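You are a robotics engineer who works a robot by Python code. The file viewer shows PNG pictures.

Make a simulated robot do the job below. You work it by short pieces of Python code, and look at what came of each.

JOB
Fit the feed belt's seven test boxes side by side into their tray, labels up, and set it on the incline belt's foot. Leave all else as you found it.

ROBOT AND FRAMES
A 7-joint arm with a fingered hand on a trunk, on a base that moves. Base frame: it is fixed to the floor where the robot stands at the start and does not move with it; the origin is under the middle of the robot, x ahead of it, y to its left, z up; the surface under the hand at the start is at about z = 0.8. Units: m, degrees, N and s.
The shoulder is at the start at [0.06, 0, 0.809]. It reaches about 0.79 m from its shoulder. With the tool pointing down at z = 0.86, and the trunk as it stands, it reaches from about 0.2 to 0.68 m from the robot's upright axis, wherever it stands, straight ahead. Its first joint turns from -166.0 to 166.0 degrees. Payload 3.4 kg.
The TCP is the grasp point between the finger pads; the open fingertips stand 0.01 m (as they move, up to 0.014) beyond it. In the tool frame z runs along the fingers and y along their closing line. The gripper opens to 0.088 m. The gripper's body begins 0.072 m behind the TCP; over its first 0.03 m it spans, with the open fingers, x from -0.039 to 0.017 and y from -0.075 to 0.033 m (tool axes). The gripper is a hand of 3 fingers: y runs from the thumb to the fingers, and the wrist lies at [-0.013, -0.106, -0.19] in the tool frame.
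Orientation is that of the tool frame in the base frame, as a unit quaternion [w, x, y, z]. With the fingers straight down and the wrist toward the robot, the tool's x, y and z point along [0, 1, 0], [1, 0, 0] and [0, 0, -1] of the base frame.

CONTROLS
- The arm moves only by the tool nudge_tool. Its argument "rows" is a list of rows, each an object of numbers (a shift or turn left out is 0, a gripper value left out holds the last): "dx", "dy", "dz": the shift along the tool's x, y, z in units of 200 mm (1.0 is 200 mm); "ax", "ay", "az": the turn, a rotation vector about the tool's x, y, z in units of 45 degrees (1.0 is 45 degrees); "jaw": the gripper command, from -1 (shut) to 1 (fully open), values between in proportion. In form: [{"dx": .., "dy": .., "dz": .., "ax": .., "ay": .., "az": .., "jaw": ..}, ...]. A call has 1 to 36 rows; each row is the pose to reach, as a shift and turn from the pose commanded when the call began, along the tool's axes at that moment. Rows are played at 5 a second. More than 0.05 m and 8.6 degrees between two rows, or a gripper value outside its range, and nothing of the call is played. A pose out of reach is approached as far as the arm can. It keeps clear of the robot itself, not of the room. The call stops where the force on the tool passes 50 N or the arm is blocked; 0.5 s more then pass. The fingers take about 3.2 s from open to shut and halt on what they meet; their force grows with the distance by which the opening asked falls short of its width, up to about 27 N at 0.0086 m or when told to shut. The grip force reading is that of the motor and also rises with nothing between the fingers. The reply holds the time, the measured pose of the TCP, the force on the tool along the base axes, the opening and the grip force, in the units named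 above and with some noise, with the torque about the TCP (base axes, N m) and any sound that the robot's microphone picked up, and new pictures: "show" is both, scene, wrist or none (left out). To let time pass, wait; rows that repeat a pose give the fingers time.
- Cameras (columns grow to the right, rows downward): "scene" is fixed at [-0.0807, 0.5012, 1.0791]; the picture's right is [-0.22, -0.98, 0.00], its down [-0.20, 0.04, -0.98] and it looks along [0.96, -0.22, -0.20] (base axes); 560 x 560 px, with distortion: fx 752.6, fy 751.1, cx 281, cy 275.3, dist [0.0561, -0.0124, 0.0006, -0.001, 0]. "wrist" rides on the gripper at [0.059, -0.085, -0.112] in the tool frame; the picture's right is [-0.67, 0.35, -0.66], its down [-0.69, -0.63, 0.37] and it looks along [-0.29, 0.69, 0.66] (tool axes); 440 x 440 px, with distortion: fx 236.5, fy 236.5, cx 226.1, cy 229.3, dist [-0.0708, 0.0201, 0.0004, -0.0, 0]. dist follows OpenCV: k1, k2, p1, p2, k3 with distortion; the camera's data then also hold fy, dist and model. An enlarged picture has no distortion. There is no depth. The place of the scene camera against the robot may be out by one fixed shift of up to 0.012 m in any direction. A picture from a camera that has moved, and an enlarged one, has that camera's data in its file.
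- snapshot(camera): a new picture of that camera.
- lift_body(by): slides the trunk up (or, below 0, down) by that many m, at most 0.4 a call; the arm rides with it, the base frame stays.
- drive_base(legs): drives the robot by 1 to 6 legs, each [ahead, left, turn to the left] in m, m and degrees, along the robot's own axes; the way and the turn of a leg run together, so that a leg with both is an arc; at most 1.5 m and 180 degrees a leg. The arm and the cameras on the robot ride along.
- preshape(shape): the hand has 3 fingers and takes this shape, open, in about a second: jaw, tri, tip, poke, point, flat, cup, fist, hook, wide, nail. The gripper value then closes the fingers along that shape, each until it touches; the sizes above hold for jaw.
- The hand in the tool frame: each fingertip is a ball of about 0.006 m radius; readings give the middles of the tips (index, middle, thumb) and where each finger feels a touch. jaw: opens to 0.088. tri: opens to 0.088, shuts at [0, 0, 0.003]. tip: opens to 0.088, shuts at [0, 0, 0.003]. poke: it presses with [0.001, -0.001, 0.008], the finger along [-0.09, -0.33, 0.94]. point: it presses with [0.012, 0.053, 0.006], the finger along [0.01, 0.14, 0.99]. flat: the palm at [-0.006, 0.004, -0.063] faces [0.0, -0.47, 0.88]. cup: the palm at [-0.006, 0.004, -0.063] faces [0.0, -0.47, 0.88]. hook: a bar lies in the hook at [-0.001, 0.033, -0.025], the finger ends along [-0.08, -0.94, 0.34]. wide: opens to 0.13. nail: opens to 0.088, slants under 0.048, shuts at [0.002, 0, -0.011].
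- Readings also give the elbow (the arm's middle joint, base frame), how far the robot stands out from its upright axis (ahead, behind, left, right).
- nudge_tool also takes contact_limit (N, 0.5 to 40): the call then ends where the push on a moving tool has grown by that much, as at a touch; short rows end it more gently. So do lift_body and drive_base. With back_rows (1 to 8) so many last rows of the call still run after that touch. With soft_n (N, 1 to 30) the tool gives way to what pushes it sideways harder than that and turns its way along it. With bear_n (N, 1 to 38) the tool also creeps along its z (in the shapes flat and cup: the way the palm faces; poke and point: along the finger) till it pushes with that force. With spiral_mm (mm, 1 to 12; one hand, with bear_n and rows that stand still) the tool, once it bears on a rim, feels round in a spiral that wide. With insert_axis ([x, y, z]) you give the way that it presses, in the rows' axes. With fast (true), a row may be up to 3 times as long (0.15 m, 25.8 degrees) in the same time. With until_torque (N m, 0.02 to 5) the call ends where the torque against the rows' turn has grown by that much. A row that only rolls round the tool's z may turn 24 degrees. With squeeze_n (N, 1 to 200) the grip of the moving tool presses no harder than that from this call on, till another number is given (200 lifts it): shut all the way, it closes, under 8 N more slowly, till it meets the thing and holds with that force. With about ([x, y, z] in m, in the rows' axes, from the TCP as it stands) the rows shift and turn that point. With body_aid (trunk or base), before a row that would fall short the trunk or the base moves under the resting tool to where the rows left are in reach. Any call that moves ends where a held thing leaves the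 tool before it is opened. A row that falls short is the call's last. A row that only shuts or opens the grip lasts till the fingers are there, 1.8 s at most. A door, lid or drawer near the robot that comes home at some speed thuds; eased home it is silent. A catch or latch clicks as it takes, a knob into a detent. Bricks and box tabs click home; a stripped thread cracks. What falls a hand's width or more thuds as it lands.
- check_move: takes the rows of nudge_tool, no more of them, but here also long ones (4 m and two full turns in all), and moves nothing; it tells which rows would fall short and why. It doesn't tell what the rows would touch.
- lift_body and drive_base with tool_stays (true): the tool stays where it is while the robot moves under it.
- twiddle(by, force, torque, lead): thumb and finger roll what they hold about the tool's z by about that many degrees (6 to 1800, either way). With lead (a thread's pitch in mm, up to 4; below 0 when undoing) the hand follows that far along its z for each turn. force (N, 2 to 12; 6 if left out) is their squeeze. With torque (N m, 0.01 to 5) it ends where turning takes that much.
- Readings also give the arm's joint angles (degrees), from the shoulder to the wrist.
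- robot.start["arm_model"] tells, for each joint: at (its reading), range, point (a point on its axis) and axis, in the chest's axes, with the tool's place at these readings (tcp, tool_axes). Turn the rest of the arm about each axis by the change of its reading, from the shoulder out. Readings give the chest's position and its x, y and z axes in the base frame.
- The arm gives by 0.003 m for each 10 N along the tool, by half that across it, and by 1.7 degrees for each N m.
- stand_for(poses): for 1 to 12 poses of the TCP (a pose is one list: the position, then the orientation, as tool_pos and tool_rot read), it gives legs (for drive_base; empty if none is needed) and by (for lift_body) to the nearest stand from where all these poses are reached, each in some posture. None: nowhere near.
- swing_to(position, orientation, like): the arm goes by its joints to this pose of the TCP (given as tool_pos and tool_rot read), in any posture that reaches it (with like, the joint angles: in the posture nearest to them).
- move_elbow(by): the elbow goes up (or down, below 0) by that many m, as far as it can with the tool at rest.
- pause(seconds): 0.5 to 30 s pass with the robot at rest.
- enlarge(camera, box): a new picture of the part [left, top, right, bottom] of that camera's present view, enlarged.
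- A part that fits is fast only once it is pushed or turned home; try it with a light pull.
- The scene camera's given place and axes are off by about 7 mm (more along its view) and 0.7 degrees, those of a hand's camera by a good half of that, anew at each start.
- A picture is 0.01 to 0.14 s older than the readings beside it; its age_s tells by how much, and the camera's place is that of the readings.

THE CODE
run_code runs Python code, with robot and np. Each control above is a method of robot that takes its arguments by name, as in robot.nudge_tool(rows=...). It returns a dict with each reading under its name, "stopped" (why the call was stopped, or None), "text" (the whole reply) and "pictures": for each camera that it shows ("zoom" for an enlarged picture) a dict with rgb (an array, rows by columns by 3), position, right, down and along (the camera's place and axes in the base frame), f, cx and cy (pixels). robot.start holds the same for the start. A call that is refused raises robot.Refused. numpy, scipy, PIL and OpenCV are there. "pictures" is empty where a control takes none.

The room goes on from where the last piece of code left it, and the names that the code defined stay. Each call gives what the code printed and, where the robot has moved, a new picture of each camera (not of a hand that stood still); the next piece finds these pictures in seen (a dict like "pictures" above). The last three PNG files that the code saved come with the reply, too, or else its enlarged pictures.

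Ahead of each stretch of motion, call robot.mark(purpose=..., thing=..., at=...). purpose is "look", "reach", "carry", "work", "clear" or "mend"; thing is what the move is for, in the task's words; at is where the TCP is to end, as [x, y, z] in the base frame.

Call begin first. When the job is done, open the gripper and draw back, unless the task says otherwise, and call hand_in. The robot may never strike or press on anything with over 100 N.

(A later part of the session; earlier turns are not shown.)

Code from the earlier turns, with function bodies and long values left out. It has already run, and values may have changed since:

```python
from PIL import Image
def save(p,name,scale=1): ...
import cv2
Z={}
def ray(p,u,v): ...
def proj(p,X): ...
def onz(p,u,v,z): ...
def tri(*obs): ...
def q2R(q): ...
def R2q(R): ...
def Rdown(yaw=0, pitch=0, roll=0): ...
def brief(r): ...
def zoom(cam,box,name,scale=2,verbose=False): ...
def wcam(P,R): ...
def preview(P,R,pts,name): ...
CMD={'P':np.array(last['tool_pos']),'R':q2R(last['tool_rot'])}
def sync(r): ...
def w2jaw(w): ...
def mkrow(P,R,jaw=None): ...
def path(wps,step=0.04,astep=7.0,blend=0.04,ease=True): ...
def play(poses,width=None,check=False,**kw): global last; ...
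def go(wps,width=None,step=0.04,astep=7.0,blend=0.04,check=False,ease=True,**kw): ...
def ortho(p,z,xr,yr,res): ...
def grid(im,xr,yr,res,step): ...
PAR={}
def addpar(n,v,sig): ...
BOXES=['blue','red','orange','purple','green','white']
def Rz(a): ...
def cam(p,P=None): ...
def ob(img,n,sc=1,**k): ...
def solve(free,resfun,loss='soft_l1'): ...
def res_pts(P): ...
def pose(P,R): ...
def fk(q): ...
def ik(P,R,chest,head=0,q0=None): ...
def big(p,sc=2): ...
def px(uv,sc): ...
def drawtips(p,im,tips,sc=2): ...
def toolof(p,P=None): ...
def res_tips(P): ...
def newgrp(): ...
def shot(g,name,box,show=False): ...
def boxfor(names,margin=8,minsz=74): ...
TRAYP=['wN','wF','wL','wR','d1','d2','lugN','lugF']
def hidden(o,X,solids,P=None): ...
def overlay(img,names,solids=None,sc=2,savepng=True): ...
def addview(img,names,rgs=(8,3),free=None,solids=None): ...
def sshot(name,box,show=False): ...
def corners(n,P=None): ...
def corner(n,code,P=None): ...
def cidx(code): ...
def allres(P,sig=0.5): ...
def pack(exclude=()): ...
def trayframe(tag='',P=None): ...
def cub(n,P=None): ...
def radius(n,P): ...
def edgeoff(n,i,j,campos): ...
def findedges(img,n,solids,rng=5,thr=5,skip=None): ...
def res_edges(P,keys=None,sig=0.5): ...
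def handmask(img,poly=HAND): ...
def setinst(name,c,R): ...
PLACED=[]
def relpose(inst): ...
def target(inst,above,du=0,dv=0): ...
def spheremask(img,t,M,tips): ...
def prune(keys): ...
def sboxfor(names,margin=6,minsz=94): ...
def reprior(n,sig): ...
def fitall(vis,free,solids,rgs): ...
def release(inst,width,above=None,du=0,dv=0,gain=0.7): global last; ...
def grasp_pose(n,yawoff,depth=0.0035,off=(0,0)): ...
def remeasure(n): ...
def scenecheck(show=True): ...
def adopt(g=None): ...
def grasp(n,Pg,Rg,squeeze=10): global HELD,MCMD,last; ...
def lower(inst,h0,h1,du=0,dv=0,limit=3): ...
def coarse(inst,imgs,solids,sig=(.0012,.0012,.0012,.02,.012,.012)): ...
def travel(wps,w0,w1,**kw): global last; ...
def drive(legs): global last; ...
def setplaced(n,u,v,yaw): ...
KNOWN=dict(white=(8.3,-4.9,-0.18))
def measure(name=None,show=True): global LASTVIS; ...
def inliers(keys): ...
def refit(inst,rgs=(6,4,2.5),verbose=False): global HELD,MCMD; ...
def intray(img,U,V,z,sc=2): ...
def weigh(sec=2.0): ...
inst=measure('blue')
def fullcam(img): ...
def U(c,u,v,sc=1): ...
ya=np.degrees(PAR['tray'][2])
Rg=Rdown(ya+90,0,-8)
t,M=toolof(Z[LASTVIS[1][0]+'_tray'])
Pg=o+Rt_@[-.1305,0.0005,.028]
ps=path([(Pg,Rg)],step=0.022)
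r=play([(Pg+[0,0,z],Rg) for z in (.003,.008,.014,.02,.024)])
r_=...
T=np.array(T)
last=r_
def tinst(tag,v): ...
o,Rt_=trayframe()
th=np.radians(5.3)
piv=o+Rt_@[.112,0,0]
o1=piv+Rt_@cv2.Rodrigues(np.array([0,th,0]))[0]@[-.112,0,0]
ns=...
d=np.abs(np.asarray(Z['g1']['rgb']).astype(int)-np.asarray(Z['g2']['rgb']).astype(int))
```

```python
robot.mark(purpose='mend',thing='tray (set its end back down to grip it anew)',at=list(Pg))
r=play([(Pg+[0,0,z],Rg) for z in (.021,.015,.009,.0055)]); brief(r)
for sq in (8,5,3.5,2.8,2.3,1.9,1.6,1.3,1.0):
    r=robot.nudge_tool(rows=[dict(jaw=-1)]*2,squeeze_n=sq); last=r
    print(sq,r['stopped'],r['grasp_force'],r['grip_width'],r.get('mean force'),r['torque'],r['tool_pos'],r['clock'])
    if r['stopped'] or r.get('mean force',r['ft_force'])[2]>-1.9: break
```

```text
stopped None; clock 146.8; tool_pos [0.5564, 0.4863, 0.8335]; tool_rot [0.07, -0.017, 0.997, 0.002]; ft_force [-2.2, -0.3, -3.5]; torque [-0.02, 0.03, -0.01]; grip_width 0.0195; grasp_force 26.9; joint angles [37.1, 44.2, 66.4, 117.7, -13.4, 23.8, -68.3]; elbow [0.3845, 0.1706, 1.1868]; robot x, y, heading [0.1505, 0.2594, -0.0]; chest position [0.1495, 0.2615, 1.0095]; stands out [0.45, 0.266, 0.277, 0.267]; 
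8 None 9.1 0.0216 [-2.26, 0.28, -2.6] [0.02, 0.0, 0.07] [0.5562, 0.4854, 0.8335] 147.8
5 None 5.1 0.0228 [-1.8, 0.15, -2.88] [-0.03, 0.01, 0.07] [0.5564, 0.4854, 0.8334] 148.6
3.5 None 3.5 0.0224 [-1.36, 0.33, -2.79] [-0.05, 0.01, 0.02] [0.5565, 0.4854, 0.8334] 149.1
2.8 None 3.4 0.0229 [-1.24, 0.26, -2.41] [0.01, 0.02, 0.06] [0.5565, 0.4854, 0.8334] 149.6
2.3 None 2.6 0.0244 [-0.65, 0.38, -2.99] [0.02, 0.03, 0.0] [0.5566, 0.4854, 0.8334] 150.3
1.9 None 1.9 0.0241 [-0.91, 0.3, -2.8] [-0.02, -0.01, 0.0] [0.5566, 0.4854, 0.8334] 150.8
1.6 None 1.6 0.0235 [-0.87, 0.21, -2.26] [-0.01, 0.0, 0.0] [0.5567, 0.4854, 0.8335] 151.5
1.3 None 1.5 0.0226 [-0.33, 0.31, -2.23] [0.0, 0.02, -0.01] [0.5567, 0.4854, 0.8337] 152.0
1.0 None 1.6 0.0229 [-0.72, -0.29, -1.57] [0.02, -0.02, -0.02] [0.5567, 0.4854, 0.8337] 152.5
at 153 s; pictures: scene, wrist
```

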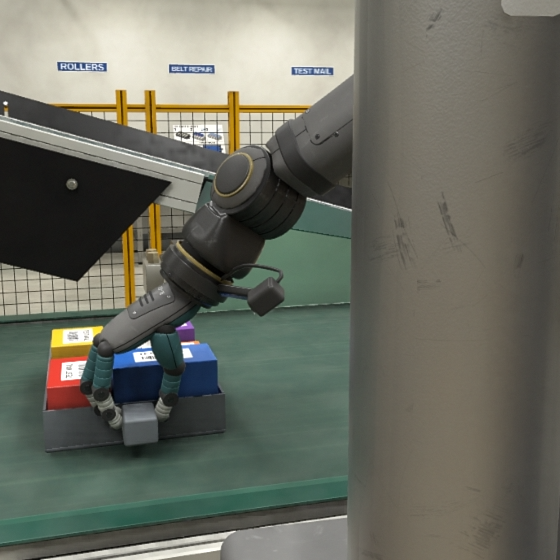

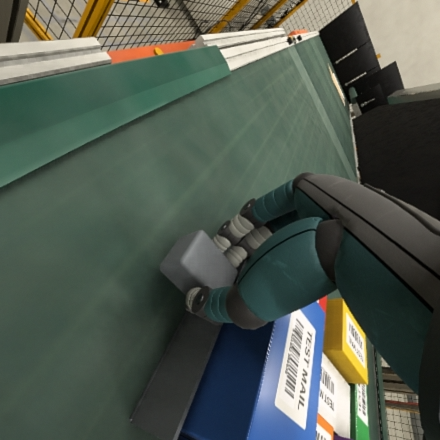

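```python
robot.mark(purpose='clear',thing='tray (near handle)',at=list(CMD['P']+[0,0,.07]))
r=robot.nudge_tool(rows=[dict(jaw=w2jaw(0.042))]*2,squeeze_n=200); last=r; print(r['grip_width'],r['ft_force'])
o,Rt_=trayframe(); old=PAR['tray'].copy()
t,M=np.array(last['tool_pos']),q2R(last['tool_rot']).as_matrix(); vis={}
for k,bx in [('s1',[35,340,155,460]),('s2',[110,335,230,455])]:
    i_=sshot('h_'+k,bx); spheremask(i_,t,M,last['fingertips']); vis[i_]=['wN','wL','wR','lugN']
PAR['tray']=old+[0,-.001,.009]; reprior('tray',[.002,.002,.02])
for b in KNOWN: setplaced(b,*KNOWN[b])
print(fitall(vis,['tray'],TRAYP+PLACED,(10,6,3))[1],old,PAR['tray'])
for b in KNOWN: setplaced(b,*KNOWN[b])
def sidepose():
    o,Rt_=trayframe(); R=Rdown(np.degrees(PAR['tray'][2])+90,-35)
    return o+Rt_@[-.005,-.0561,.0356],R,Rt_
Pg,Rg,Rt_=sidepose(); print(Rg.apply([0,1,0]),Rg.apply([0,0,1])); assert Rg.apply([0,1,0])[2]>0.5
robot.mark(purpose='reach',thing='tray (middle of its right side)',at=list(Pg))
travel([(CMD['P']+[-.003,0,.085],CMD['R']),(Pg+Rt_@[0,-.016,.09],Rg),(Pg+Rt_@[0,-.006,.04],Rg)],0.042,0.0665,blend=0.03,step=0.035,astep=6)
measure(None)
def tipsintray():
    k=[k for k in Z if Z[k].get('cam')=='wrist'][-1]; t,M=toolof(Z[k]); o,Rt_=trayframe(); print('tips',[((t+M@np.array(f)-o)@Rt_*1000).round(1) for f in last['fingertips']])
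    if last.get('touch'): print('touch',[((t+M@np.array(f)-o)@Rt_*1000).round(1) if f is not None else None for f in last['touch']])
tipsintray()
```

```text
0.0398 [0.0, 0.4, 0.2]
0.8287696518477299 [0.6875 0.4908 0.0286] [0.6865 0.4898 0.0385]
[-0.0315  0.8185  0.5736] [-0.0221  0.5732 -0.8192]
stopped None; clock 157.1; tool_pos [0.6837, 0.4241, 0.8767]; tool_rot [-0.005, -0.02, 0.953, 0.302]; ft_force [0.0, 0.5, -0.1]; torque [-0.01, -0.01, -0.01]; grip_width 0.0701; grasp_force 0.0; joint angles [42.7, 83.0, 74.8, 74.7, -2.6, 60.5, -94.8]; elbow [0.4219, 0.107, 1.0313]; robot x, y, heading [0.1505, 0.2594, -0.0]; chest position [0.1502, 0.2597, 1.0098]; stands out [0.595, 0.266, 0.277, 0.267]; 
w35 scores [227, 227, 210, 209, 162, 159] pose corr [-0.0005  0.001   0.0016 -0.0019  0.0002  0.0025] tray [0.6866 0.4898 0.0381]
white@p    bottom centre u,v,z=[ 8.1 -4.7  4.3] yaw -1.41 lean(u,v) [-0.21  0.  ]  u[-52.6 68.6] v[-30.1 20.7] top 45.5
orange@p   bottom centre u,v,z=[-21.4 -53.7   4.5] yaw 0.72 lean(u,v) [ 0.12 -0.09]  u[-52.8 10.2] v[-75.7 -31.8] top 53.6
green@p    bottom centre u,v,z=[91.1 22.9  3.7] yaw 0.27 lean(u,v) [-0.11  0.09]  u[71.9 110.2] v[-28.7 74.6] top 49.1
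yellow@p   bottom centre u,v,z=[36.4 48.3  4.1] yaw 0.42 lean(u,v) [-0.06 -0.03]  u[1.8 70.9] v[21.4 75.1] top 61.3
purple@p   bottom centre u,v,z=[ 71.6 -51.8   4. ] yaw 1.19 lean(u,v) [-0.18 -0.04]  u[33.2 109.8] v[-74.1 -29.6] top 61.5
red@p      bottom centre u,v,z=[-68.5  48.5   4.4] yaw -0.02 lean(u,v) [-0.04  0.03]  u[-110.6 -26.3] v[21.9 75.1] top 57.5
blue@p     bottom centre u,v,z=[-82.3 -26.9   4. ] yaw 0.01 lean(u,v) [-0.03 -0.13]  u[-110.3 -54.3] v[-73.7 19.7] top 69.6
tips [array([-11.3, -30.4,  95.3]), array([  4. , -30.5,  95. ]), array([ -4.5, -95.4,  51. ])]
at 157 s; pictures: scene, wrist, w35_tray_ov.png, w35_s1_ov.png, w35_s2_ov.png
```

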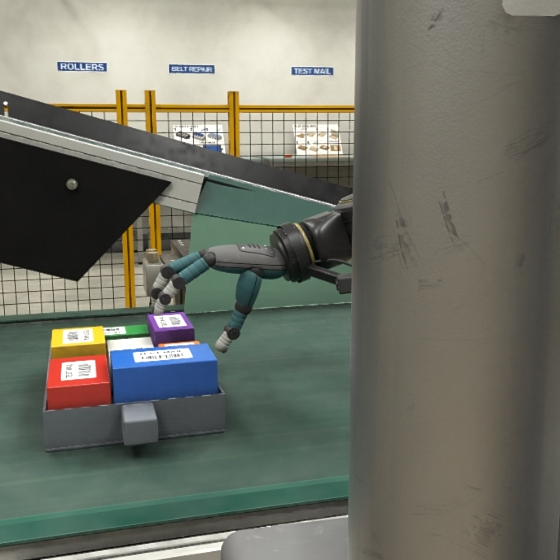

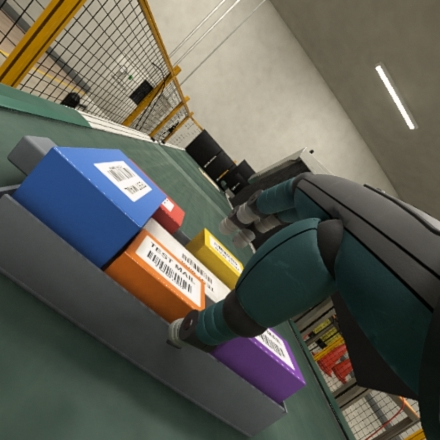

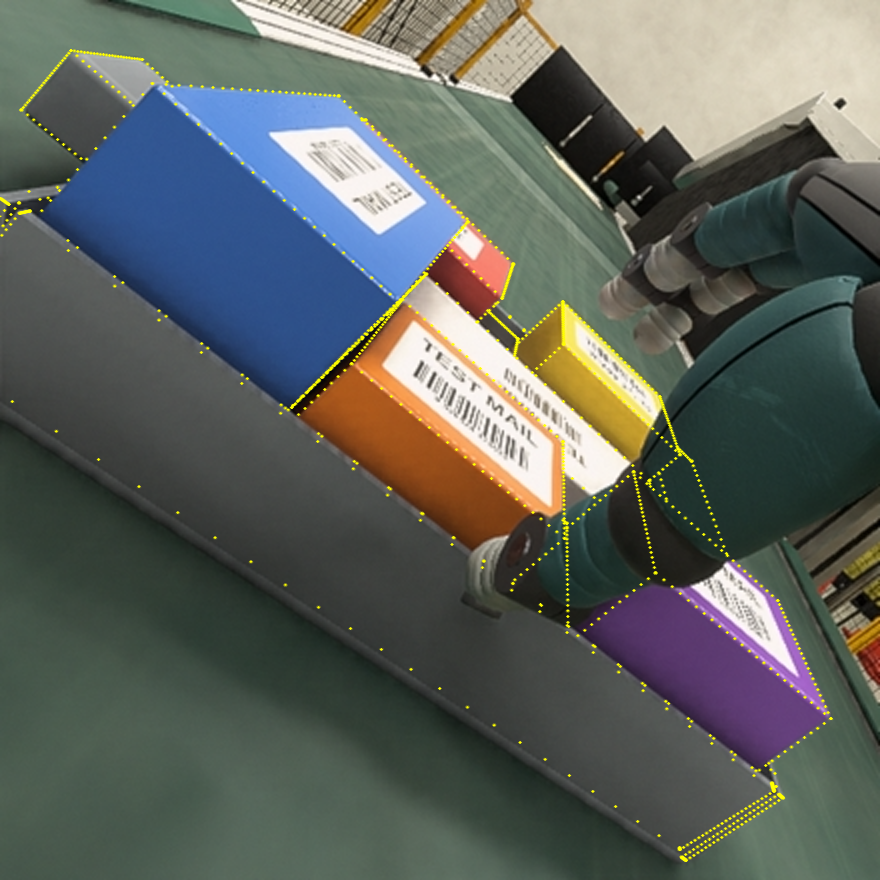

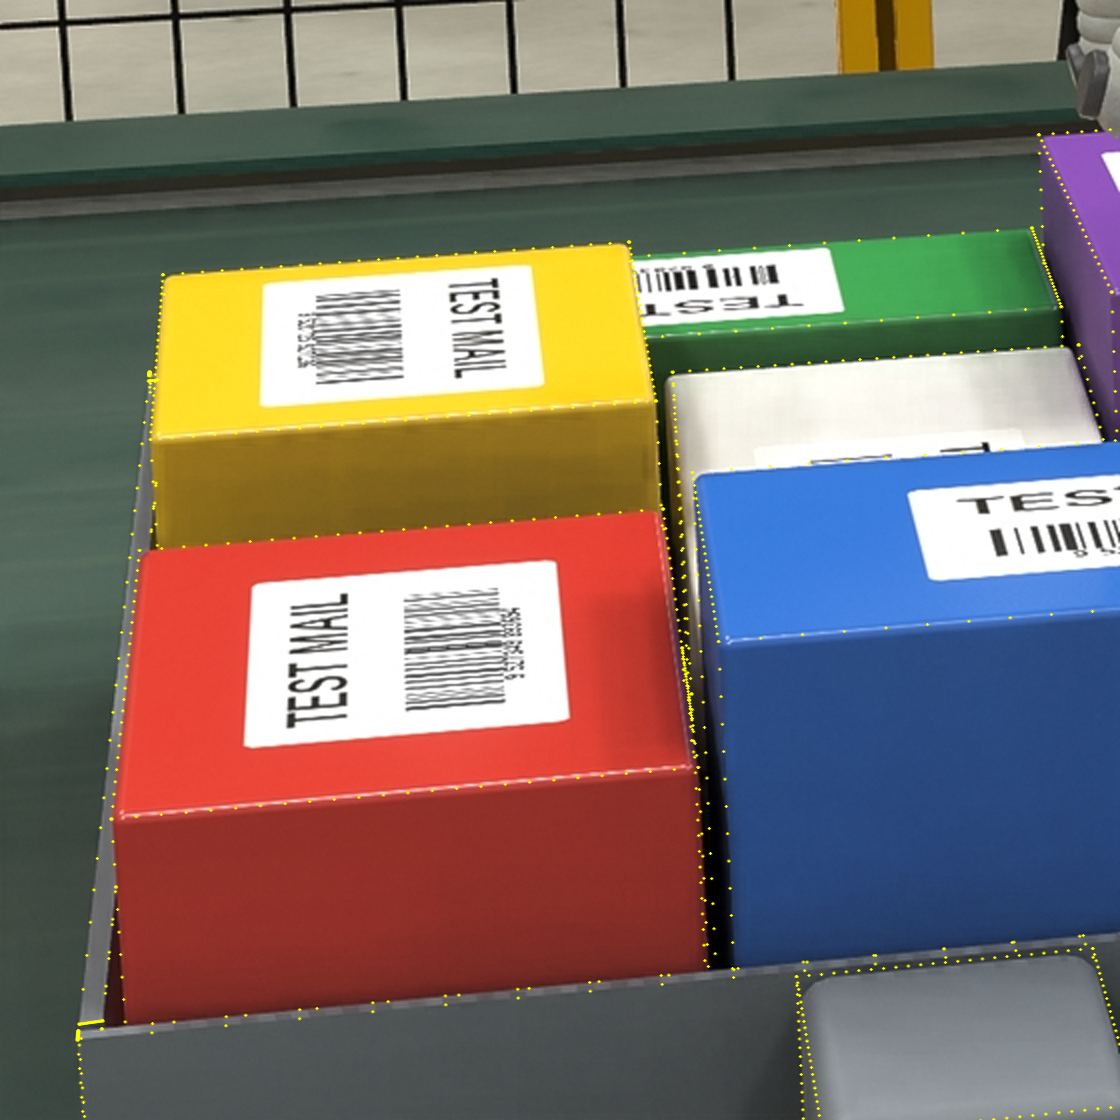

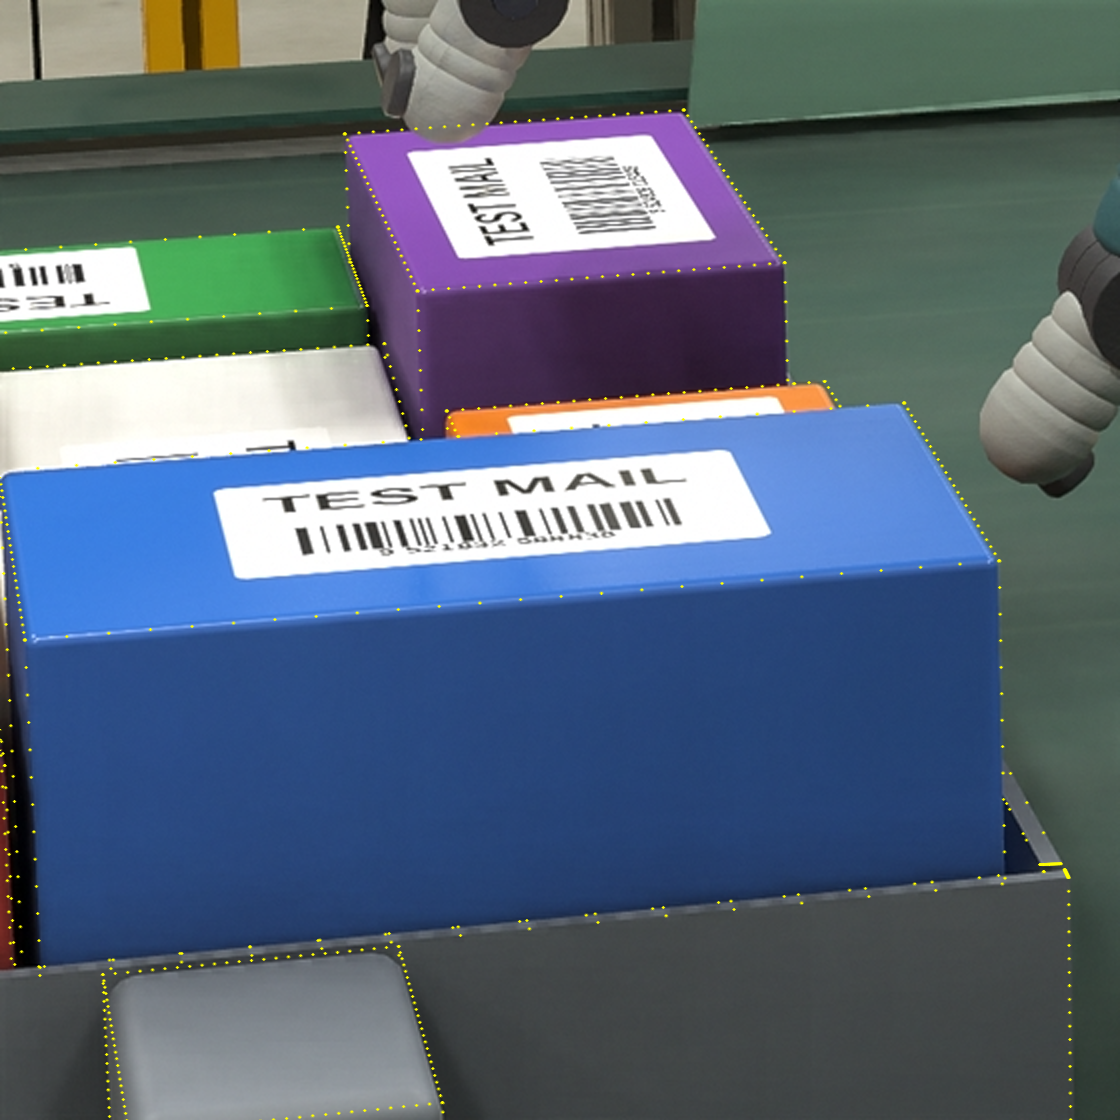

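```python
adopt(); Pg,Rg,Rt_=sidepose(); Pg=Pg+Rt_@[-.0007,0.0003,0]
robot.mark(purpose='reach',thing='tray (middle of its right side)',at=list(Pg))
P0=CMD['P'].copy()
r=play([(P0+(Pg-P0)*k/8,Rg) for k in range(1,9)],contact_limit=3); brief(r); print(r['fingertips'])
KNOWN.update(red=(-68.0,48.5,0.0),blue=(-82.1,-26.9,0))
measure(None,show=False); tipsintray()
g=LASTVIS[1][0]; shot(g,'tips',[150,185,330,365],True); sshot('side',[130,270,290,430],True)
```

```text
stopped None; clock 159.3; tool_pos [0.6818, 0.4344, 0.8361]; tool_rot [-0.004, -0.017, 0.954, 0.3]; ft_force [-0.3, -0.3, 0.7]; torque [0.0, -0.01, -0.02]; grip_width 0.0701; grasp_force 0.2; joint angles [41.1, 87.1, 72.5, 74.2, -3.7, 57.7, -98.1]; elbow [0.4264, 0.1128, 1.0121]; robot x, y, heading [0.1505, 0.2594, -0.0]; chest position [0.1502, 0.2597, 1.0098]; stands out [0.595, 0.266, 0.277, 0.267]; 
[[0.0061, 0.0389, 0.004], [-0.0092, 0.0385, 0.0042], [-0.0001, -0.0398, 0.0031]]
w36 scores [106, 99, 97, 66, 62, 59] pose corr [-0.0013 -0.0009  0.0008  0.002   0.0011 -0.0059] tray [0.6866 0.4898 0.0381]
white@p    bottom centre u,v,z=[ 8.4 -4.7  4.4] yaw -0.19 lean(u,v) [ 0.01 -0.  ]  u[-51.6 68.4] v[-28.8 19.4] top 45.4
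orange@p   bottom centre u,v,z=[-20.8 -49.9   4.4] yaw 0.03 lean(u,v) [0.05 0.32]  u[-51.9 10.4] v[-71.2 -28.3] top 53.5
green@p    bottom centre u,v,z=[91.  22.9  3.7] yaw 0.59 lean(u,v) [-0.1   0.08]  u[71.6 110.4] v[-28.8 74.6] top 49.1
yellow@p   bottom centre u,v,z=[36.1 48.3  4.2] yaw 0.44 lean(u,v) [-0.02 -0.  ]  u[1.5 70.6] v[21.5 75.1] top 61.3
purple@p   bottom centre u,v,z=[ 71.5 -52.2   3.9] yaw 0.93 lean(u,v) [-0.19  0.06]  u[33.2 109.6] v[-74.1 -30.1] top 61.3
red@p      bottom centre u,v,z=[-67.9  48.6   4.3] yaw 0.01 lean(u,v) [ 0.04 -0.01]  u[-110.2 -25.5] v[22.0 75.2] top 57.4
blue@p     bottom centre u,v,z=[-82.8 -26.6   4.1] yaw 0.40 lean(u,v) [-0.02 -0.22]  u[-111.4 -54.1] v[-73.9 20.5] top 69.7
tips [array([-11.3, -21.8,  54.9]), array([  4. , -22.2,  54.6]), array([ -5.6, -86.8,  10.4])]
at 159 s; pictures: scene, wrist, w36_tips.png, side.png
```

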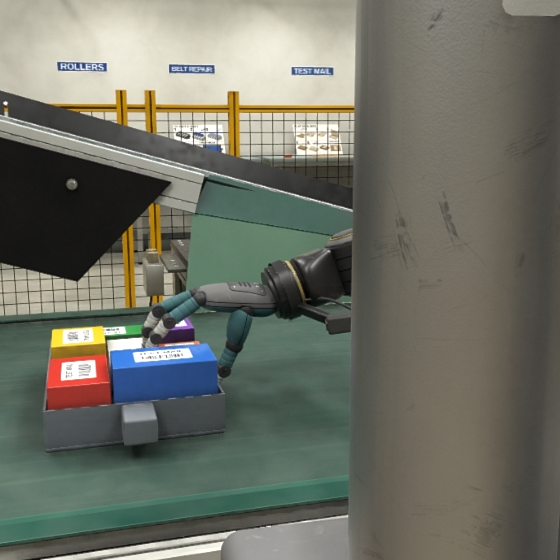

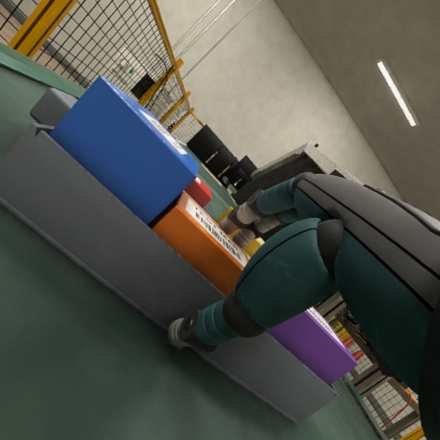

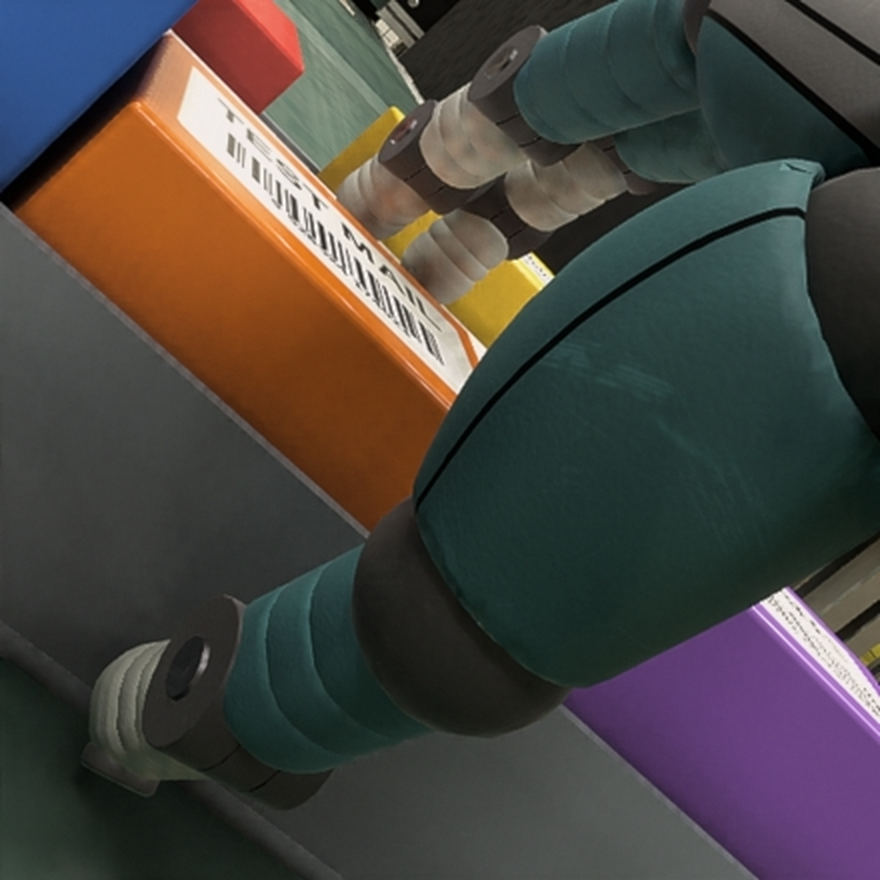

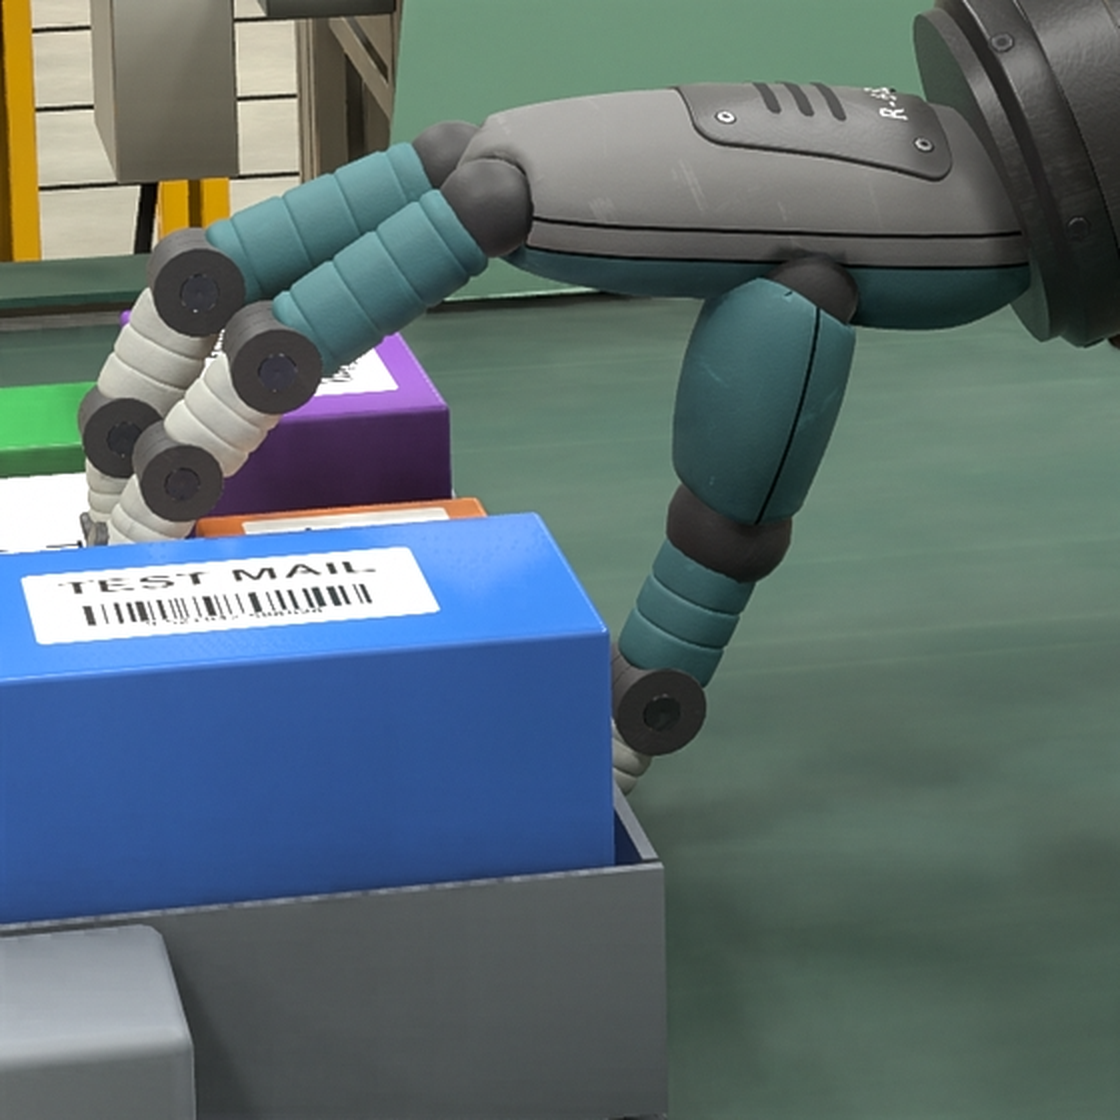

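```python
def tips2():
    t,M=np.array(last['tool_pos'])+[-.0005,.0003,.001],q2R(last['tool_rot']).as_matrix(); o,Rt_=trayframe()
    print(' tips',[((t+M@np.array(f)-o)@Rt_*1000).round(1) for f in last['fingertips']])
    print(' touch',[((t+M@np.array(f)-o)@Rt_*1000).round(1) if f else None for f in last.get('touch') or []])
robot.mark(purpose='reach',thing='tray (middle of its right side)',at=list(Pg))
r=robot.nudge_tool(rows=[dict(jaw=-1)]*2,squeeze_n=10); last=r; brief(r); print(r.get('mean force')); tips2()
if r['grasp_force']>7 and r['grip_width']>0.045 and not r['stopped']:
    r=robot.nudge_tool(rows=[dict(jaw=-1)]*3,squeeze_n=200); last=r; brief(r); print(r.get('mean force')); tips2()
g=newgrp(); shot(g,'tips',[150,185,330,365],True); sshot('side',[130,270,290,430],True)
```

```text
stopped None; clock 164.6; tool_pos [0.6817, 0.4344, 0.8366]; tool_rot [-0.004, -0.017, 0.954, 0.3]; ft_force [0.0, 0.4, 2.2]; torque [-0.04, -0.01, 0.02]; grip_width 0.0579; grasp_force 10.1; joint angles [41.1, 87.1, 72.5, 74.2, -3.7, 57.7, -98.1]; elbow [0.4264, 0.1128, 1.0121]; robot x, y, heading [0.1505, 0.2594, -0.0]; chest position [0.15, 0.2597, 1.0098]; stands out [0.594, 0.266, 0.277, 0.267]; 
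[-0.12, 0.55, 1.55]
 tips [array([-13.3, -29. ,  51. ]), array([  1.5, -28.7,  51.8]), array([ -8.1, -84. ,  12.8])]
 touch [array([-12.2, -32.9,  54.1]), array([  2.1, -28.7,  47.8]), array([ -7.5, -79.4,  12.2])]
stopped None; clock 165.5; tool_pos [0.6829, 0.4348, 0.8382]; tool_rot [-0.003, -0.017, 0.954, 0.299]; ft_force [0.6, -0.4, 4.6]; torque [-0.24, -0.03, 0.0]; grip_width 0.0565; grasp_force 26.9; joint angles [41.2, 86.8, 72.5, 74.4, -3.7, 57.6, -97.9]; elbow [0.4277, 0.1132, 1.0121]; robot x, y, heading [0.1505, 0.2594, -0.0]; chest position [0.1498, 0.2597, 1.0098]; stands out [0.594, 0.266, 0.277, 0.267]; 
[0.06, 0.54, 2.84]
 tips [array([-11.3, -30.6,  51.8]), array([  2.7, -29. ,  52.1]), array([ -7.2, -82.2,  14.9])]
 touch [array([-11.2, -34.5,  56.6]), array([  2.6, -28.6,  49. ]), array([ -6. , -78.4,  15.8])]
at 166 s; pictures: scene, wrist, w37_tips.png, side.png
```

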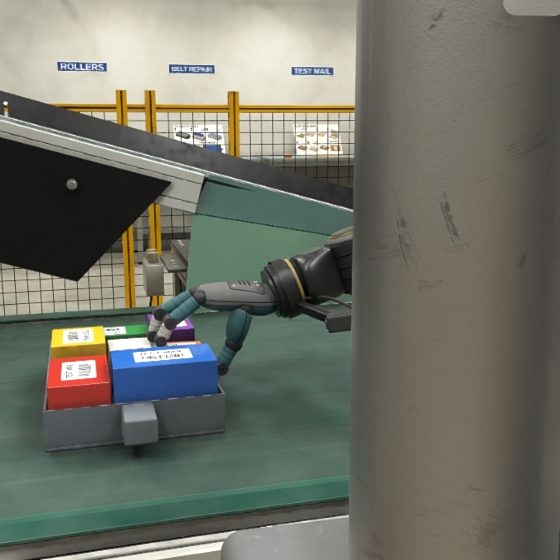

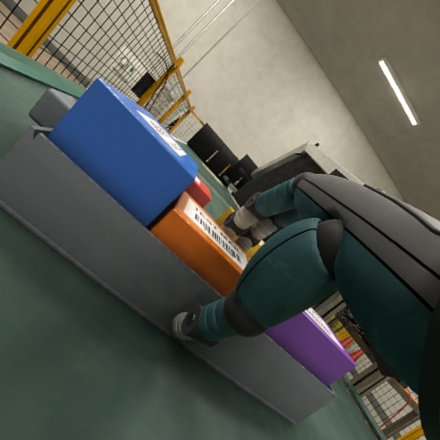

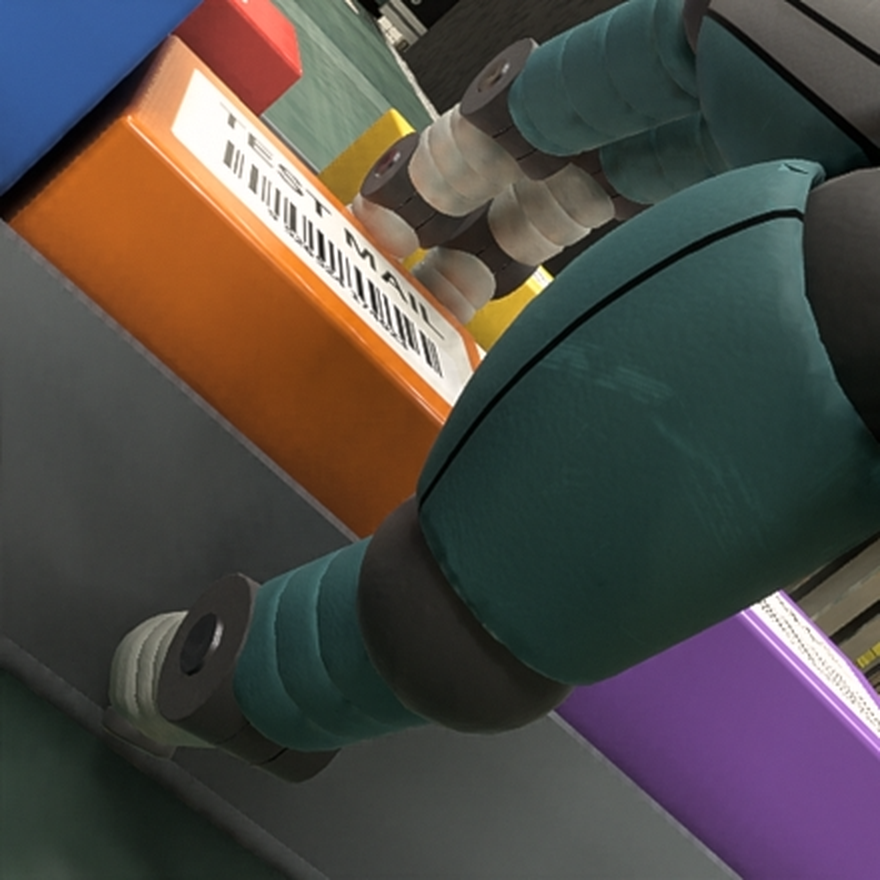

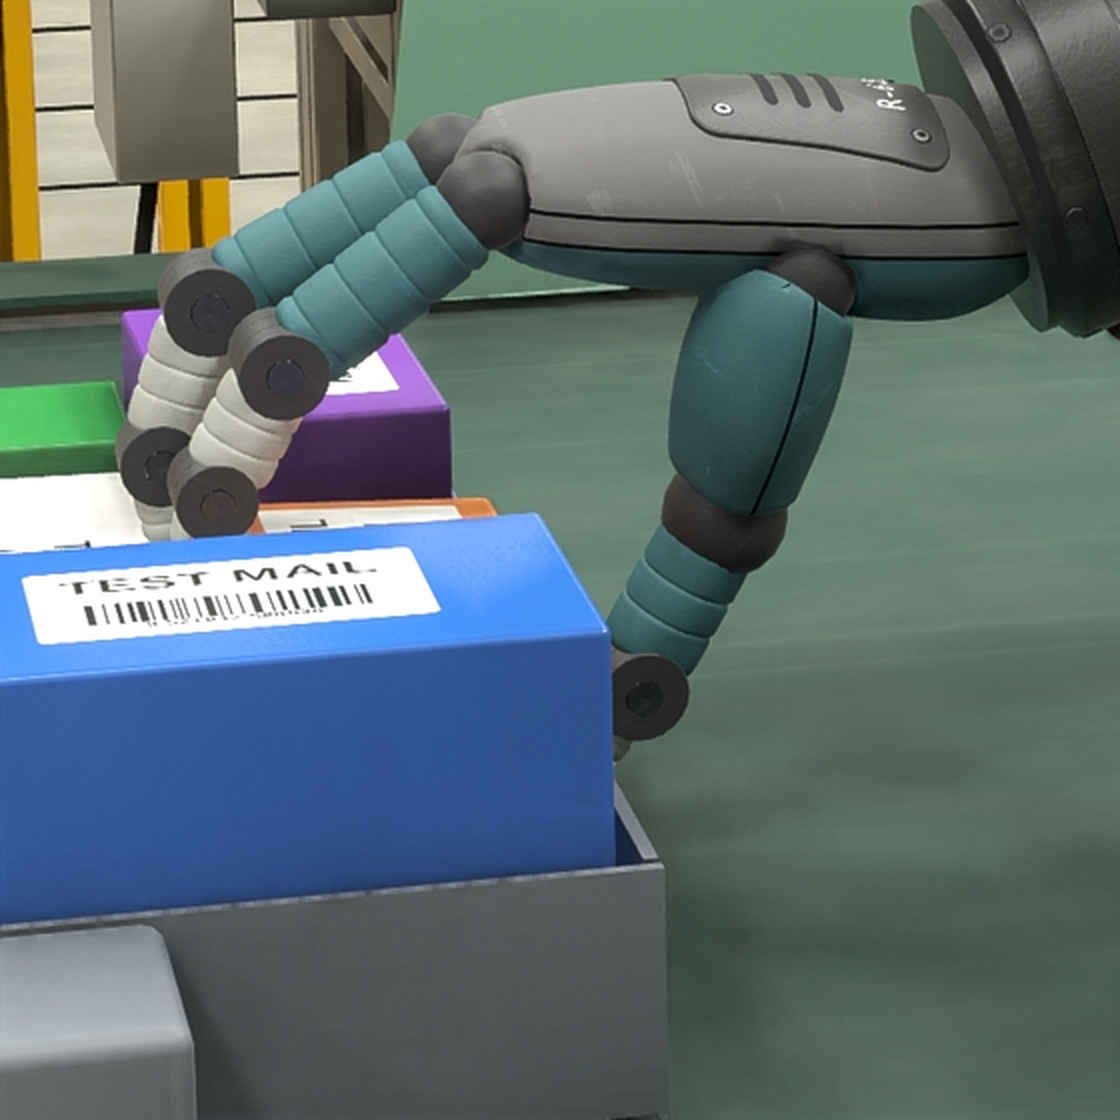

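```python
ya=np.degrees(PAR['tray'][2])
robot.mark(purpose='carry',thing='tray with the seven boxes',at=[1.285,-0.27,0.87])
r=play([(Pg+[0,0,z],Rdown(ya+90,-35-min(3,z*200))) for z in (.002,.005,.009,.014,.02,.026,.03)]); print(r['text'])
sshot('l1',[25,240,255,470],True)
r=robot.pause(seconds=2); last=r; print(r['text'])
sshot('l2',[25,240,255,470]); g=newgrp(); shot(g,'all',[0,40,400,440],True)
d=np.abs(np.asarray(Z['l1']['rgb']).astype(int)-np.asarray(Z['l2']['rgb']).astype(int)); Image.fromarray(np.clip(d*4,0,255).astype('uint8')).save('diff.png')
```

```text
clock: 168.1
tool_pos: [0.6821, 0.4335, 0.8629]
tool_rot: [-0.006, -0.014, 0.948, 0.318]
ft_force: [0.2, -0.2, -5.9]
torque: [-0.36, 0.02, -0.02]
grip_width: 0.0509
grasp_force: 26.7
shape: jaw
fingertips: [[0.0047, 0.0248, 0.0026], [-0.01, 0.0261, 0.0031], [0.001, -0.0362, 0.0036]]
touch: [[0.0051, 0.0224, -0.0003], [-0.0108, 0.0223, 0.0024], [-0.0007, -0.0331, 0.0054]]
joint angles: [42.3, 85.5, 74.5, 75.2, -1.9, 58.6, -96.6]
elbow: [0.424, 0.1061, 1.0223]
joints allow a turn about the tool's z of: [100.0, -60.0]
trunk travel left (down, up): [-0.483, 0.107]
robot x, y, heading: [0.1505, 0.2594, -0.0]
stands out: [0.594, 0.266, 0.277, 0.267]
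chest position: [0.1506, 0.2599, 1.0097]
chest axes: [[1.0, -0.0041, -0.0006], [0.0041, 1.0, -0.0005], [0.0006, 0.0005, 1.0]]
clock: 170.7
tool_pos: [0.6822, 0.4335, 0.8628]
tool_rot: [-0.006, -0.014, 0.948, 0.319]
ft_force: [-0.3, -1.0, -5.8]
mean force: [-0.03, 0.04, -6.43]
torque: [-0.39, 0.03, 0.0]
grip_width: 0.0509
grasp_force: 27.0
shape: jaw
fingertips: [[0.0047, 0.0248, 0.0026], [-0.0095, 0.0255, 0.0028], [0.001, -0.0362, 0.0036]]
touch: [[0.0053, 0.0226, -0.0009], [-0.0097, 0.0215, 0.0017], [0.0005, -0.0331, 0.0046]]
joint angles: [42.3, 85.6, 74.5, 75.2, -1.9, 58.6, -96.6]
elbow: [0.4259, 0.1082, 1.0219]
trunk travel left (down, up): [-0.483, 0.107]
robot x, y, heading: [0.1505, 0.2594, -0.0]
stands out: [0.594, 0.266, 0.277, 0.267]
chest position: [0.1506, 0.2599, 1.0097]
chest axes: [[1.0, -0.0041, -0.0006], [0.0041, 1.0, -0.0005], [0.0006, 0.0005, 1.0]]
at 171 s; pictures: scene, wrist, l1.png, w38_all.png, diff.png
```

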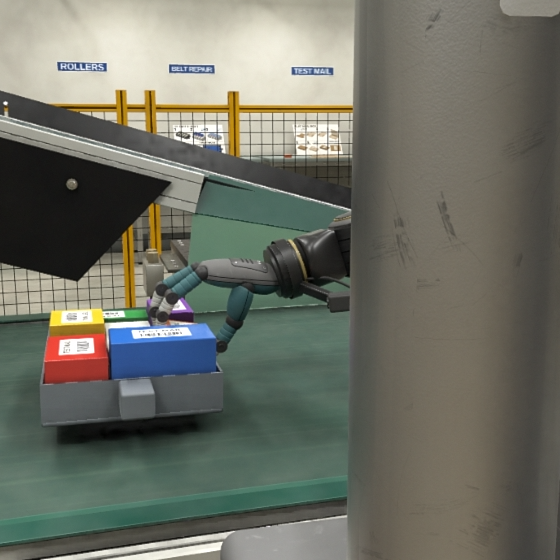

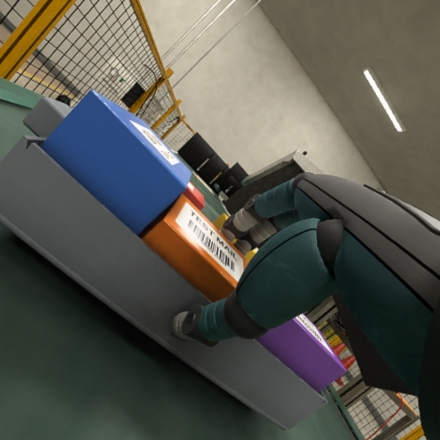

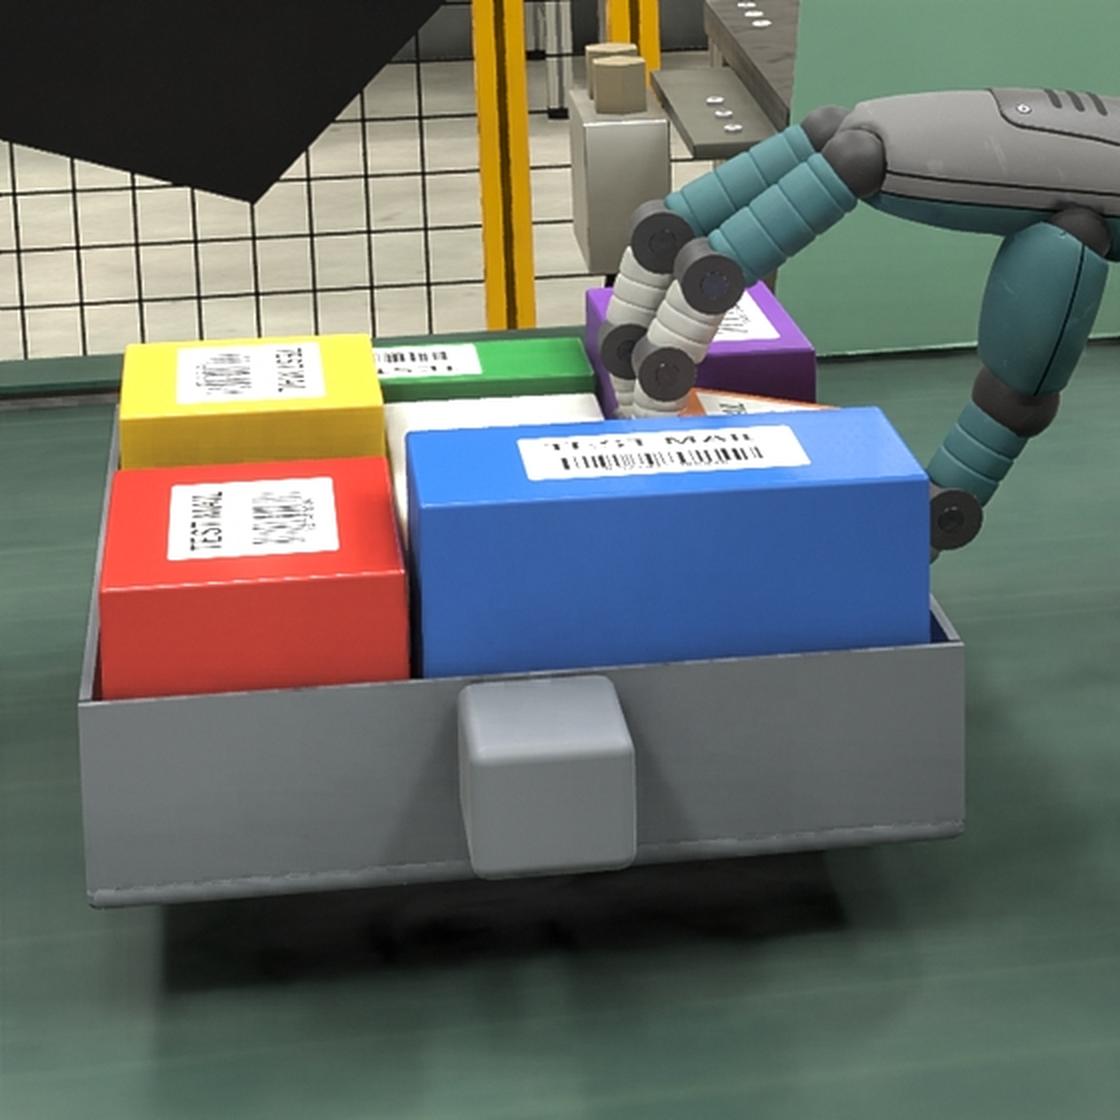

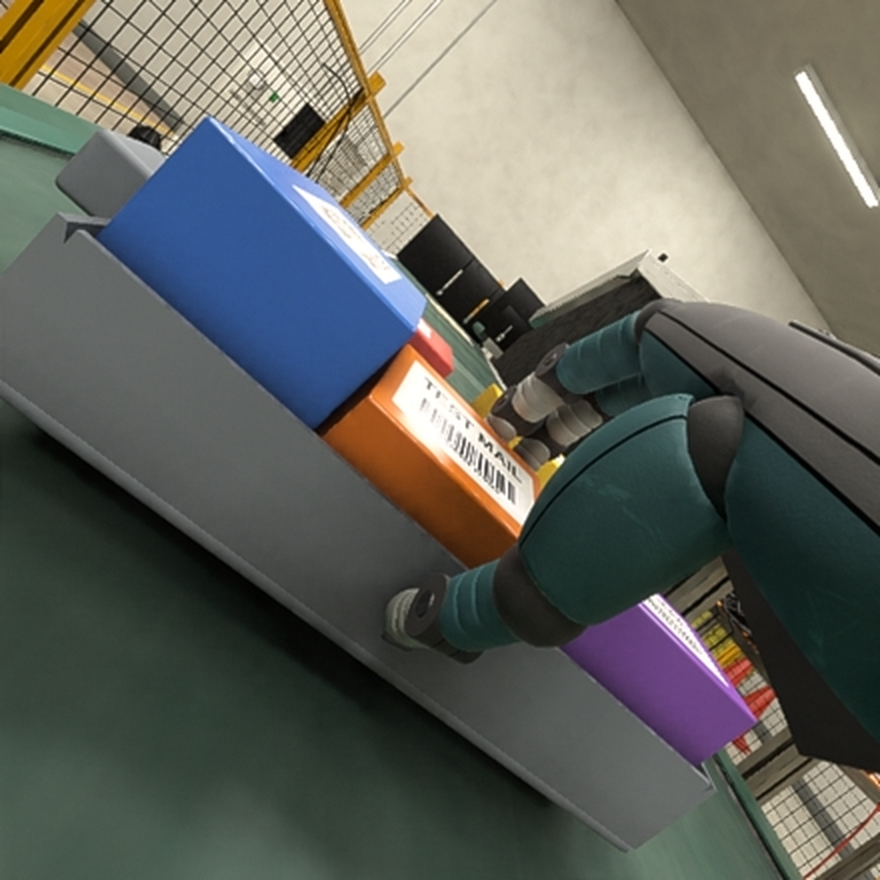

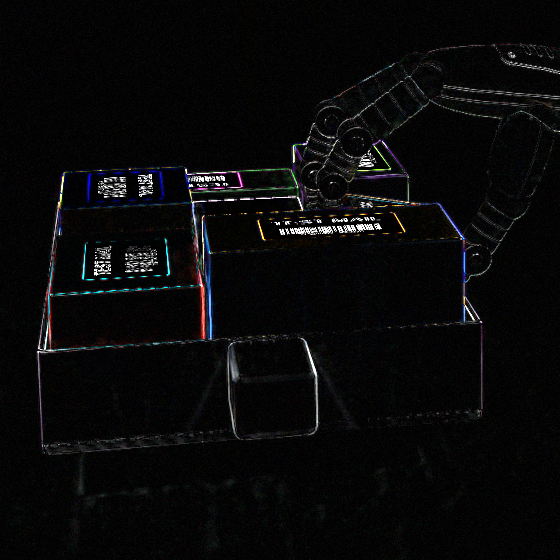

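```python
# boxes that ride with a free tray instance:  name@T<tag>
LOC={}
o,Rt_=trayframe()
for b in BOXES:
    setplaced(b,*KNOWN[b]); c,R,h=cub(b+'@p'); LOC[b]=(Rt_.T@(c-o),Rt_.T@R)
_cub3=cub
def cub(n,P=None):
    P=P or PAR; base,_,tag=n.partition('@')
    if base in BOXES and tag.startswith('T'):
        o,R=trayframe(tag,P); return o+R@LOC[base][0],R@LOC[base][1],P[base][3:]/2
    return _cub3(n,P)
def set6(name,c,R,sig):
    yaw=np.arctan2(R[1,0],R[0,0])
    for k in range(5): yaw+=cv2.Rodrigues(Rz(yaw).T@R)[0].ravel()[2]
    rv=cv2.Rodrigues(Rz(yaw).T@R)[0].ravel(); addpar(name,[*c,yaw,rv[0],rv[1]],sig)
def tparts(tag): return [n+'@'+tag for n in TRAYP+[b for b in BOXES if b!='orange']]
t,M=np.array(last['tool_pos']),q2R(last['tool_rot']).as_matrix()
set6('trayT1',o+[0,0,.024],Rt_,[.02]*3+[.1]*3); set6('orange@o1',*cub('orange@T1')[:2],[.02]*3+[.03,.3,.03])
OB2=[('l2','wN@T1','NL',(78,706)),('l2','wN@T1','NR',(963,646)),('l2','blue@T1','NL',None),('w38_all','wN@T1','NR',(60,213)),('w38_all','wF@T1','FR',(713,790))]
def near_corner(n,sg):
    o_,R_=trayframe('T1'); C=corners(n); return int(np.argmax(((C-C.mean(0))@R_)@np.array(sg)))
OB2=[('l2','wN@T1',(-1,1,1),(78,706)),('l2','wN@T1',(-1,-1,1),(963,646)),('l2','blue@T1',(-1,-1,1),(927,477)),('l2','blue@T1',(1,-1,1),(877,407)),('l2','yellow@T1',(1,1,1),(124,345)),('l2','purple@T1',(1,1,1),(587,289)),('l2','red@T1',(-1,1,1),(100,590)),
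     ('w38_all','wN@T1',(-1,-1,1),(60,213)),('w38_all','wF@T1',(1,-1,1),(713,790)),('w38_all','blue@T1',(-1,-1,1),(210,117)),('w38_all','purple@T1',(1,-1,1),(757,718)),
     ('w38_all','orange@o1',(-1,1,1),(410,343)),('w38_all','orange@o1',(-1,-1,1),(368,396)),('l2','orange@o1',(1,1,1),(682,386))]
OB2=[(i_,n,near_corner(n,sg),(np.array(uv)+.5)/2-.5) for i_,n,sg,uv in OB2]
r2=lambda P:np.concatenate([proj(cam(Z[i_],P),corners(n,P)[k])[0]-uv for i_,n,k,uv in OB2])
solve(['trayT1','orange@o1','w38'],lambda P:r2(P)/10); solve(['trayT1','orange@o1','w38'],lambda P:r2(P)/1.5); print(r2(PAR).round(1))
print(PAR['trayT1'],np.degrees(PAR['trayT1'][3:]),'orange',np.degrees(PAR['orange@o1'][3:]))
o_,R_=trayframe('T1'); print(((corners('orange@o1')-o_)@R_*1000).round(1))
t,M=toolof(Z['w38_all']); print('tips',[((t+M@np.array(f)-o_)@R_*1000).round(1) for f in last['fingertips']])
THELD=(M.T@(o_-t),M.T@R_)
def gripshot(tag):
    g=newgrp(); return [shot(g,tag+'a',[20,100,130,210]),shot(g,tag+'b',[150,170,260,280]),shot(g,tag+'c',[260,330,370,440])]
def shift(A,B):
    out=[]
    for a,b in zip(A,B):
        I,J=[cv2.GaussianBlur(cv2.cvtColor(np.asarray(Z[k]['rgb']).astype('uint8'),cv2.COLOR_RGB2GRAY).astype('float32'),(0,0),1.5) for k in(a,b)]
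        try: out.append(cv2.findTransformECC(I,J,np.eye(2,3,dtype='float32'),cv2.MOTION_TRANSLATION)[1][:,2].round(2))
        except Exception as e: out.append(None)
    return out
GA=gripshot('A'); r=robot.pause(seconds=5); last=r; GB=gripshot('B'); print('creep px (about 0.13 mm each)',shift(GA,GB),r['grip_width'],r['mean force'])
overlay('w38_all',tparts('T1')+['orange@o1'],tparts('T1')+['orange@o1']); overlay('l2',tparts('T1')+['orange@o1'],tparts('T1')+['orange@o1']);
```

```text
[-0.1  0.1 -0.7  0.   0.9 -0.3  0.5 -0.8  0.9 -0.  -1.7  0.1 -0.8  0.2  0.4  1.6  0.7 -0.3 -0.8 -1.5 -1.   1.3 -1.   0.2  0.2  0.1 -0.1 -0.5]
[0.688  0.4917 0.8205 0.0414 0.0213 0.0161] [2.3732 1.2178 0.9222] orange [ 1.4942 10.8866  1.5881]
[[-53.2 -74.6   5.8]
 [-52.8 -82.9  54.1]
 [-52.6 -32.6  12.9]
 [-52.2 -40.9  61.3]
 [  9.  -75.5   5.1]
 [  9.4 -83.7  53.4]
 [  9.6 -33.4  12.2]
 [ 10.  -41.7  60.6]]
tips [array([-10.9, -33.6,  56.8]), array([  3.3, -33.1,  57.4]), array([ -7. , -82.5,  20.4])]
creep px (about 0.13 mm each) [array([-1.3,  0.6], dtype=float32), array([-0.75, -0.71], dtype=float32), array([ 0.66, -0.68], dtype=float32)] 0.0499 [-0.1, 0.11, -6.28]
at 179 s; pictures: scene, wrist, w38_all_ov.png, l2_ov.png
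```

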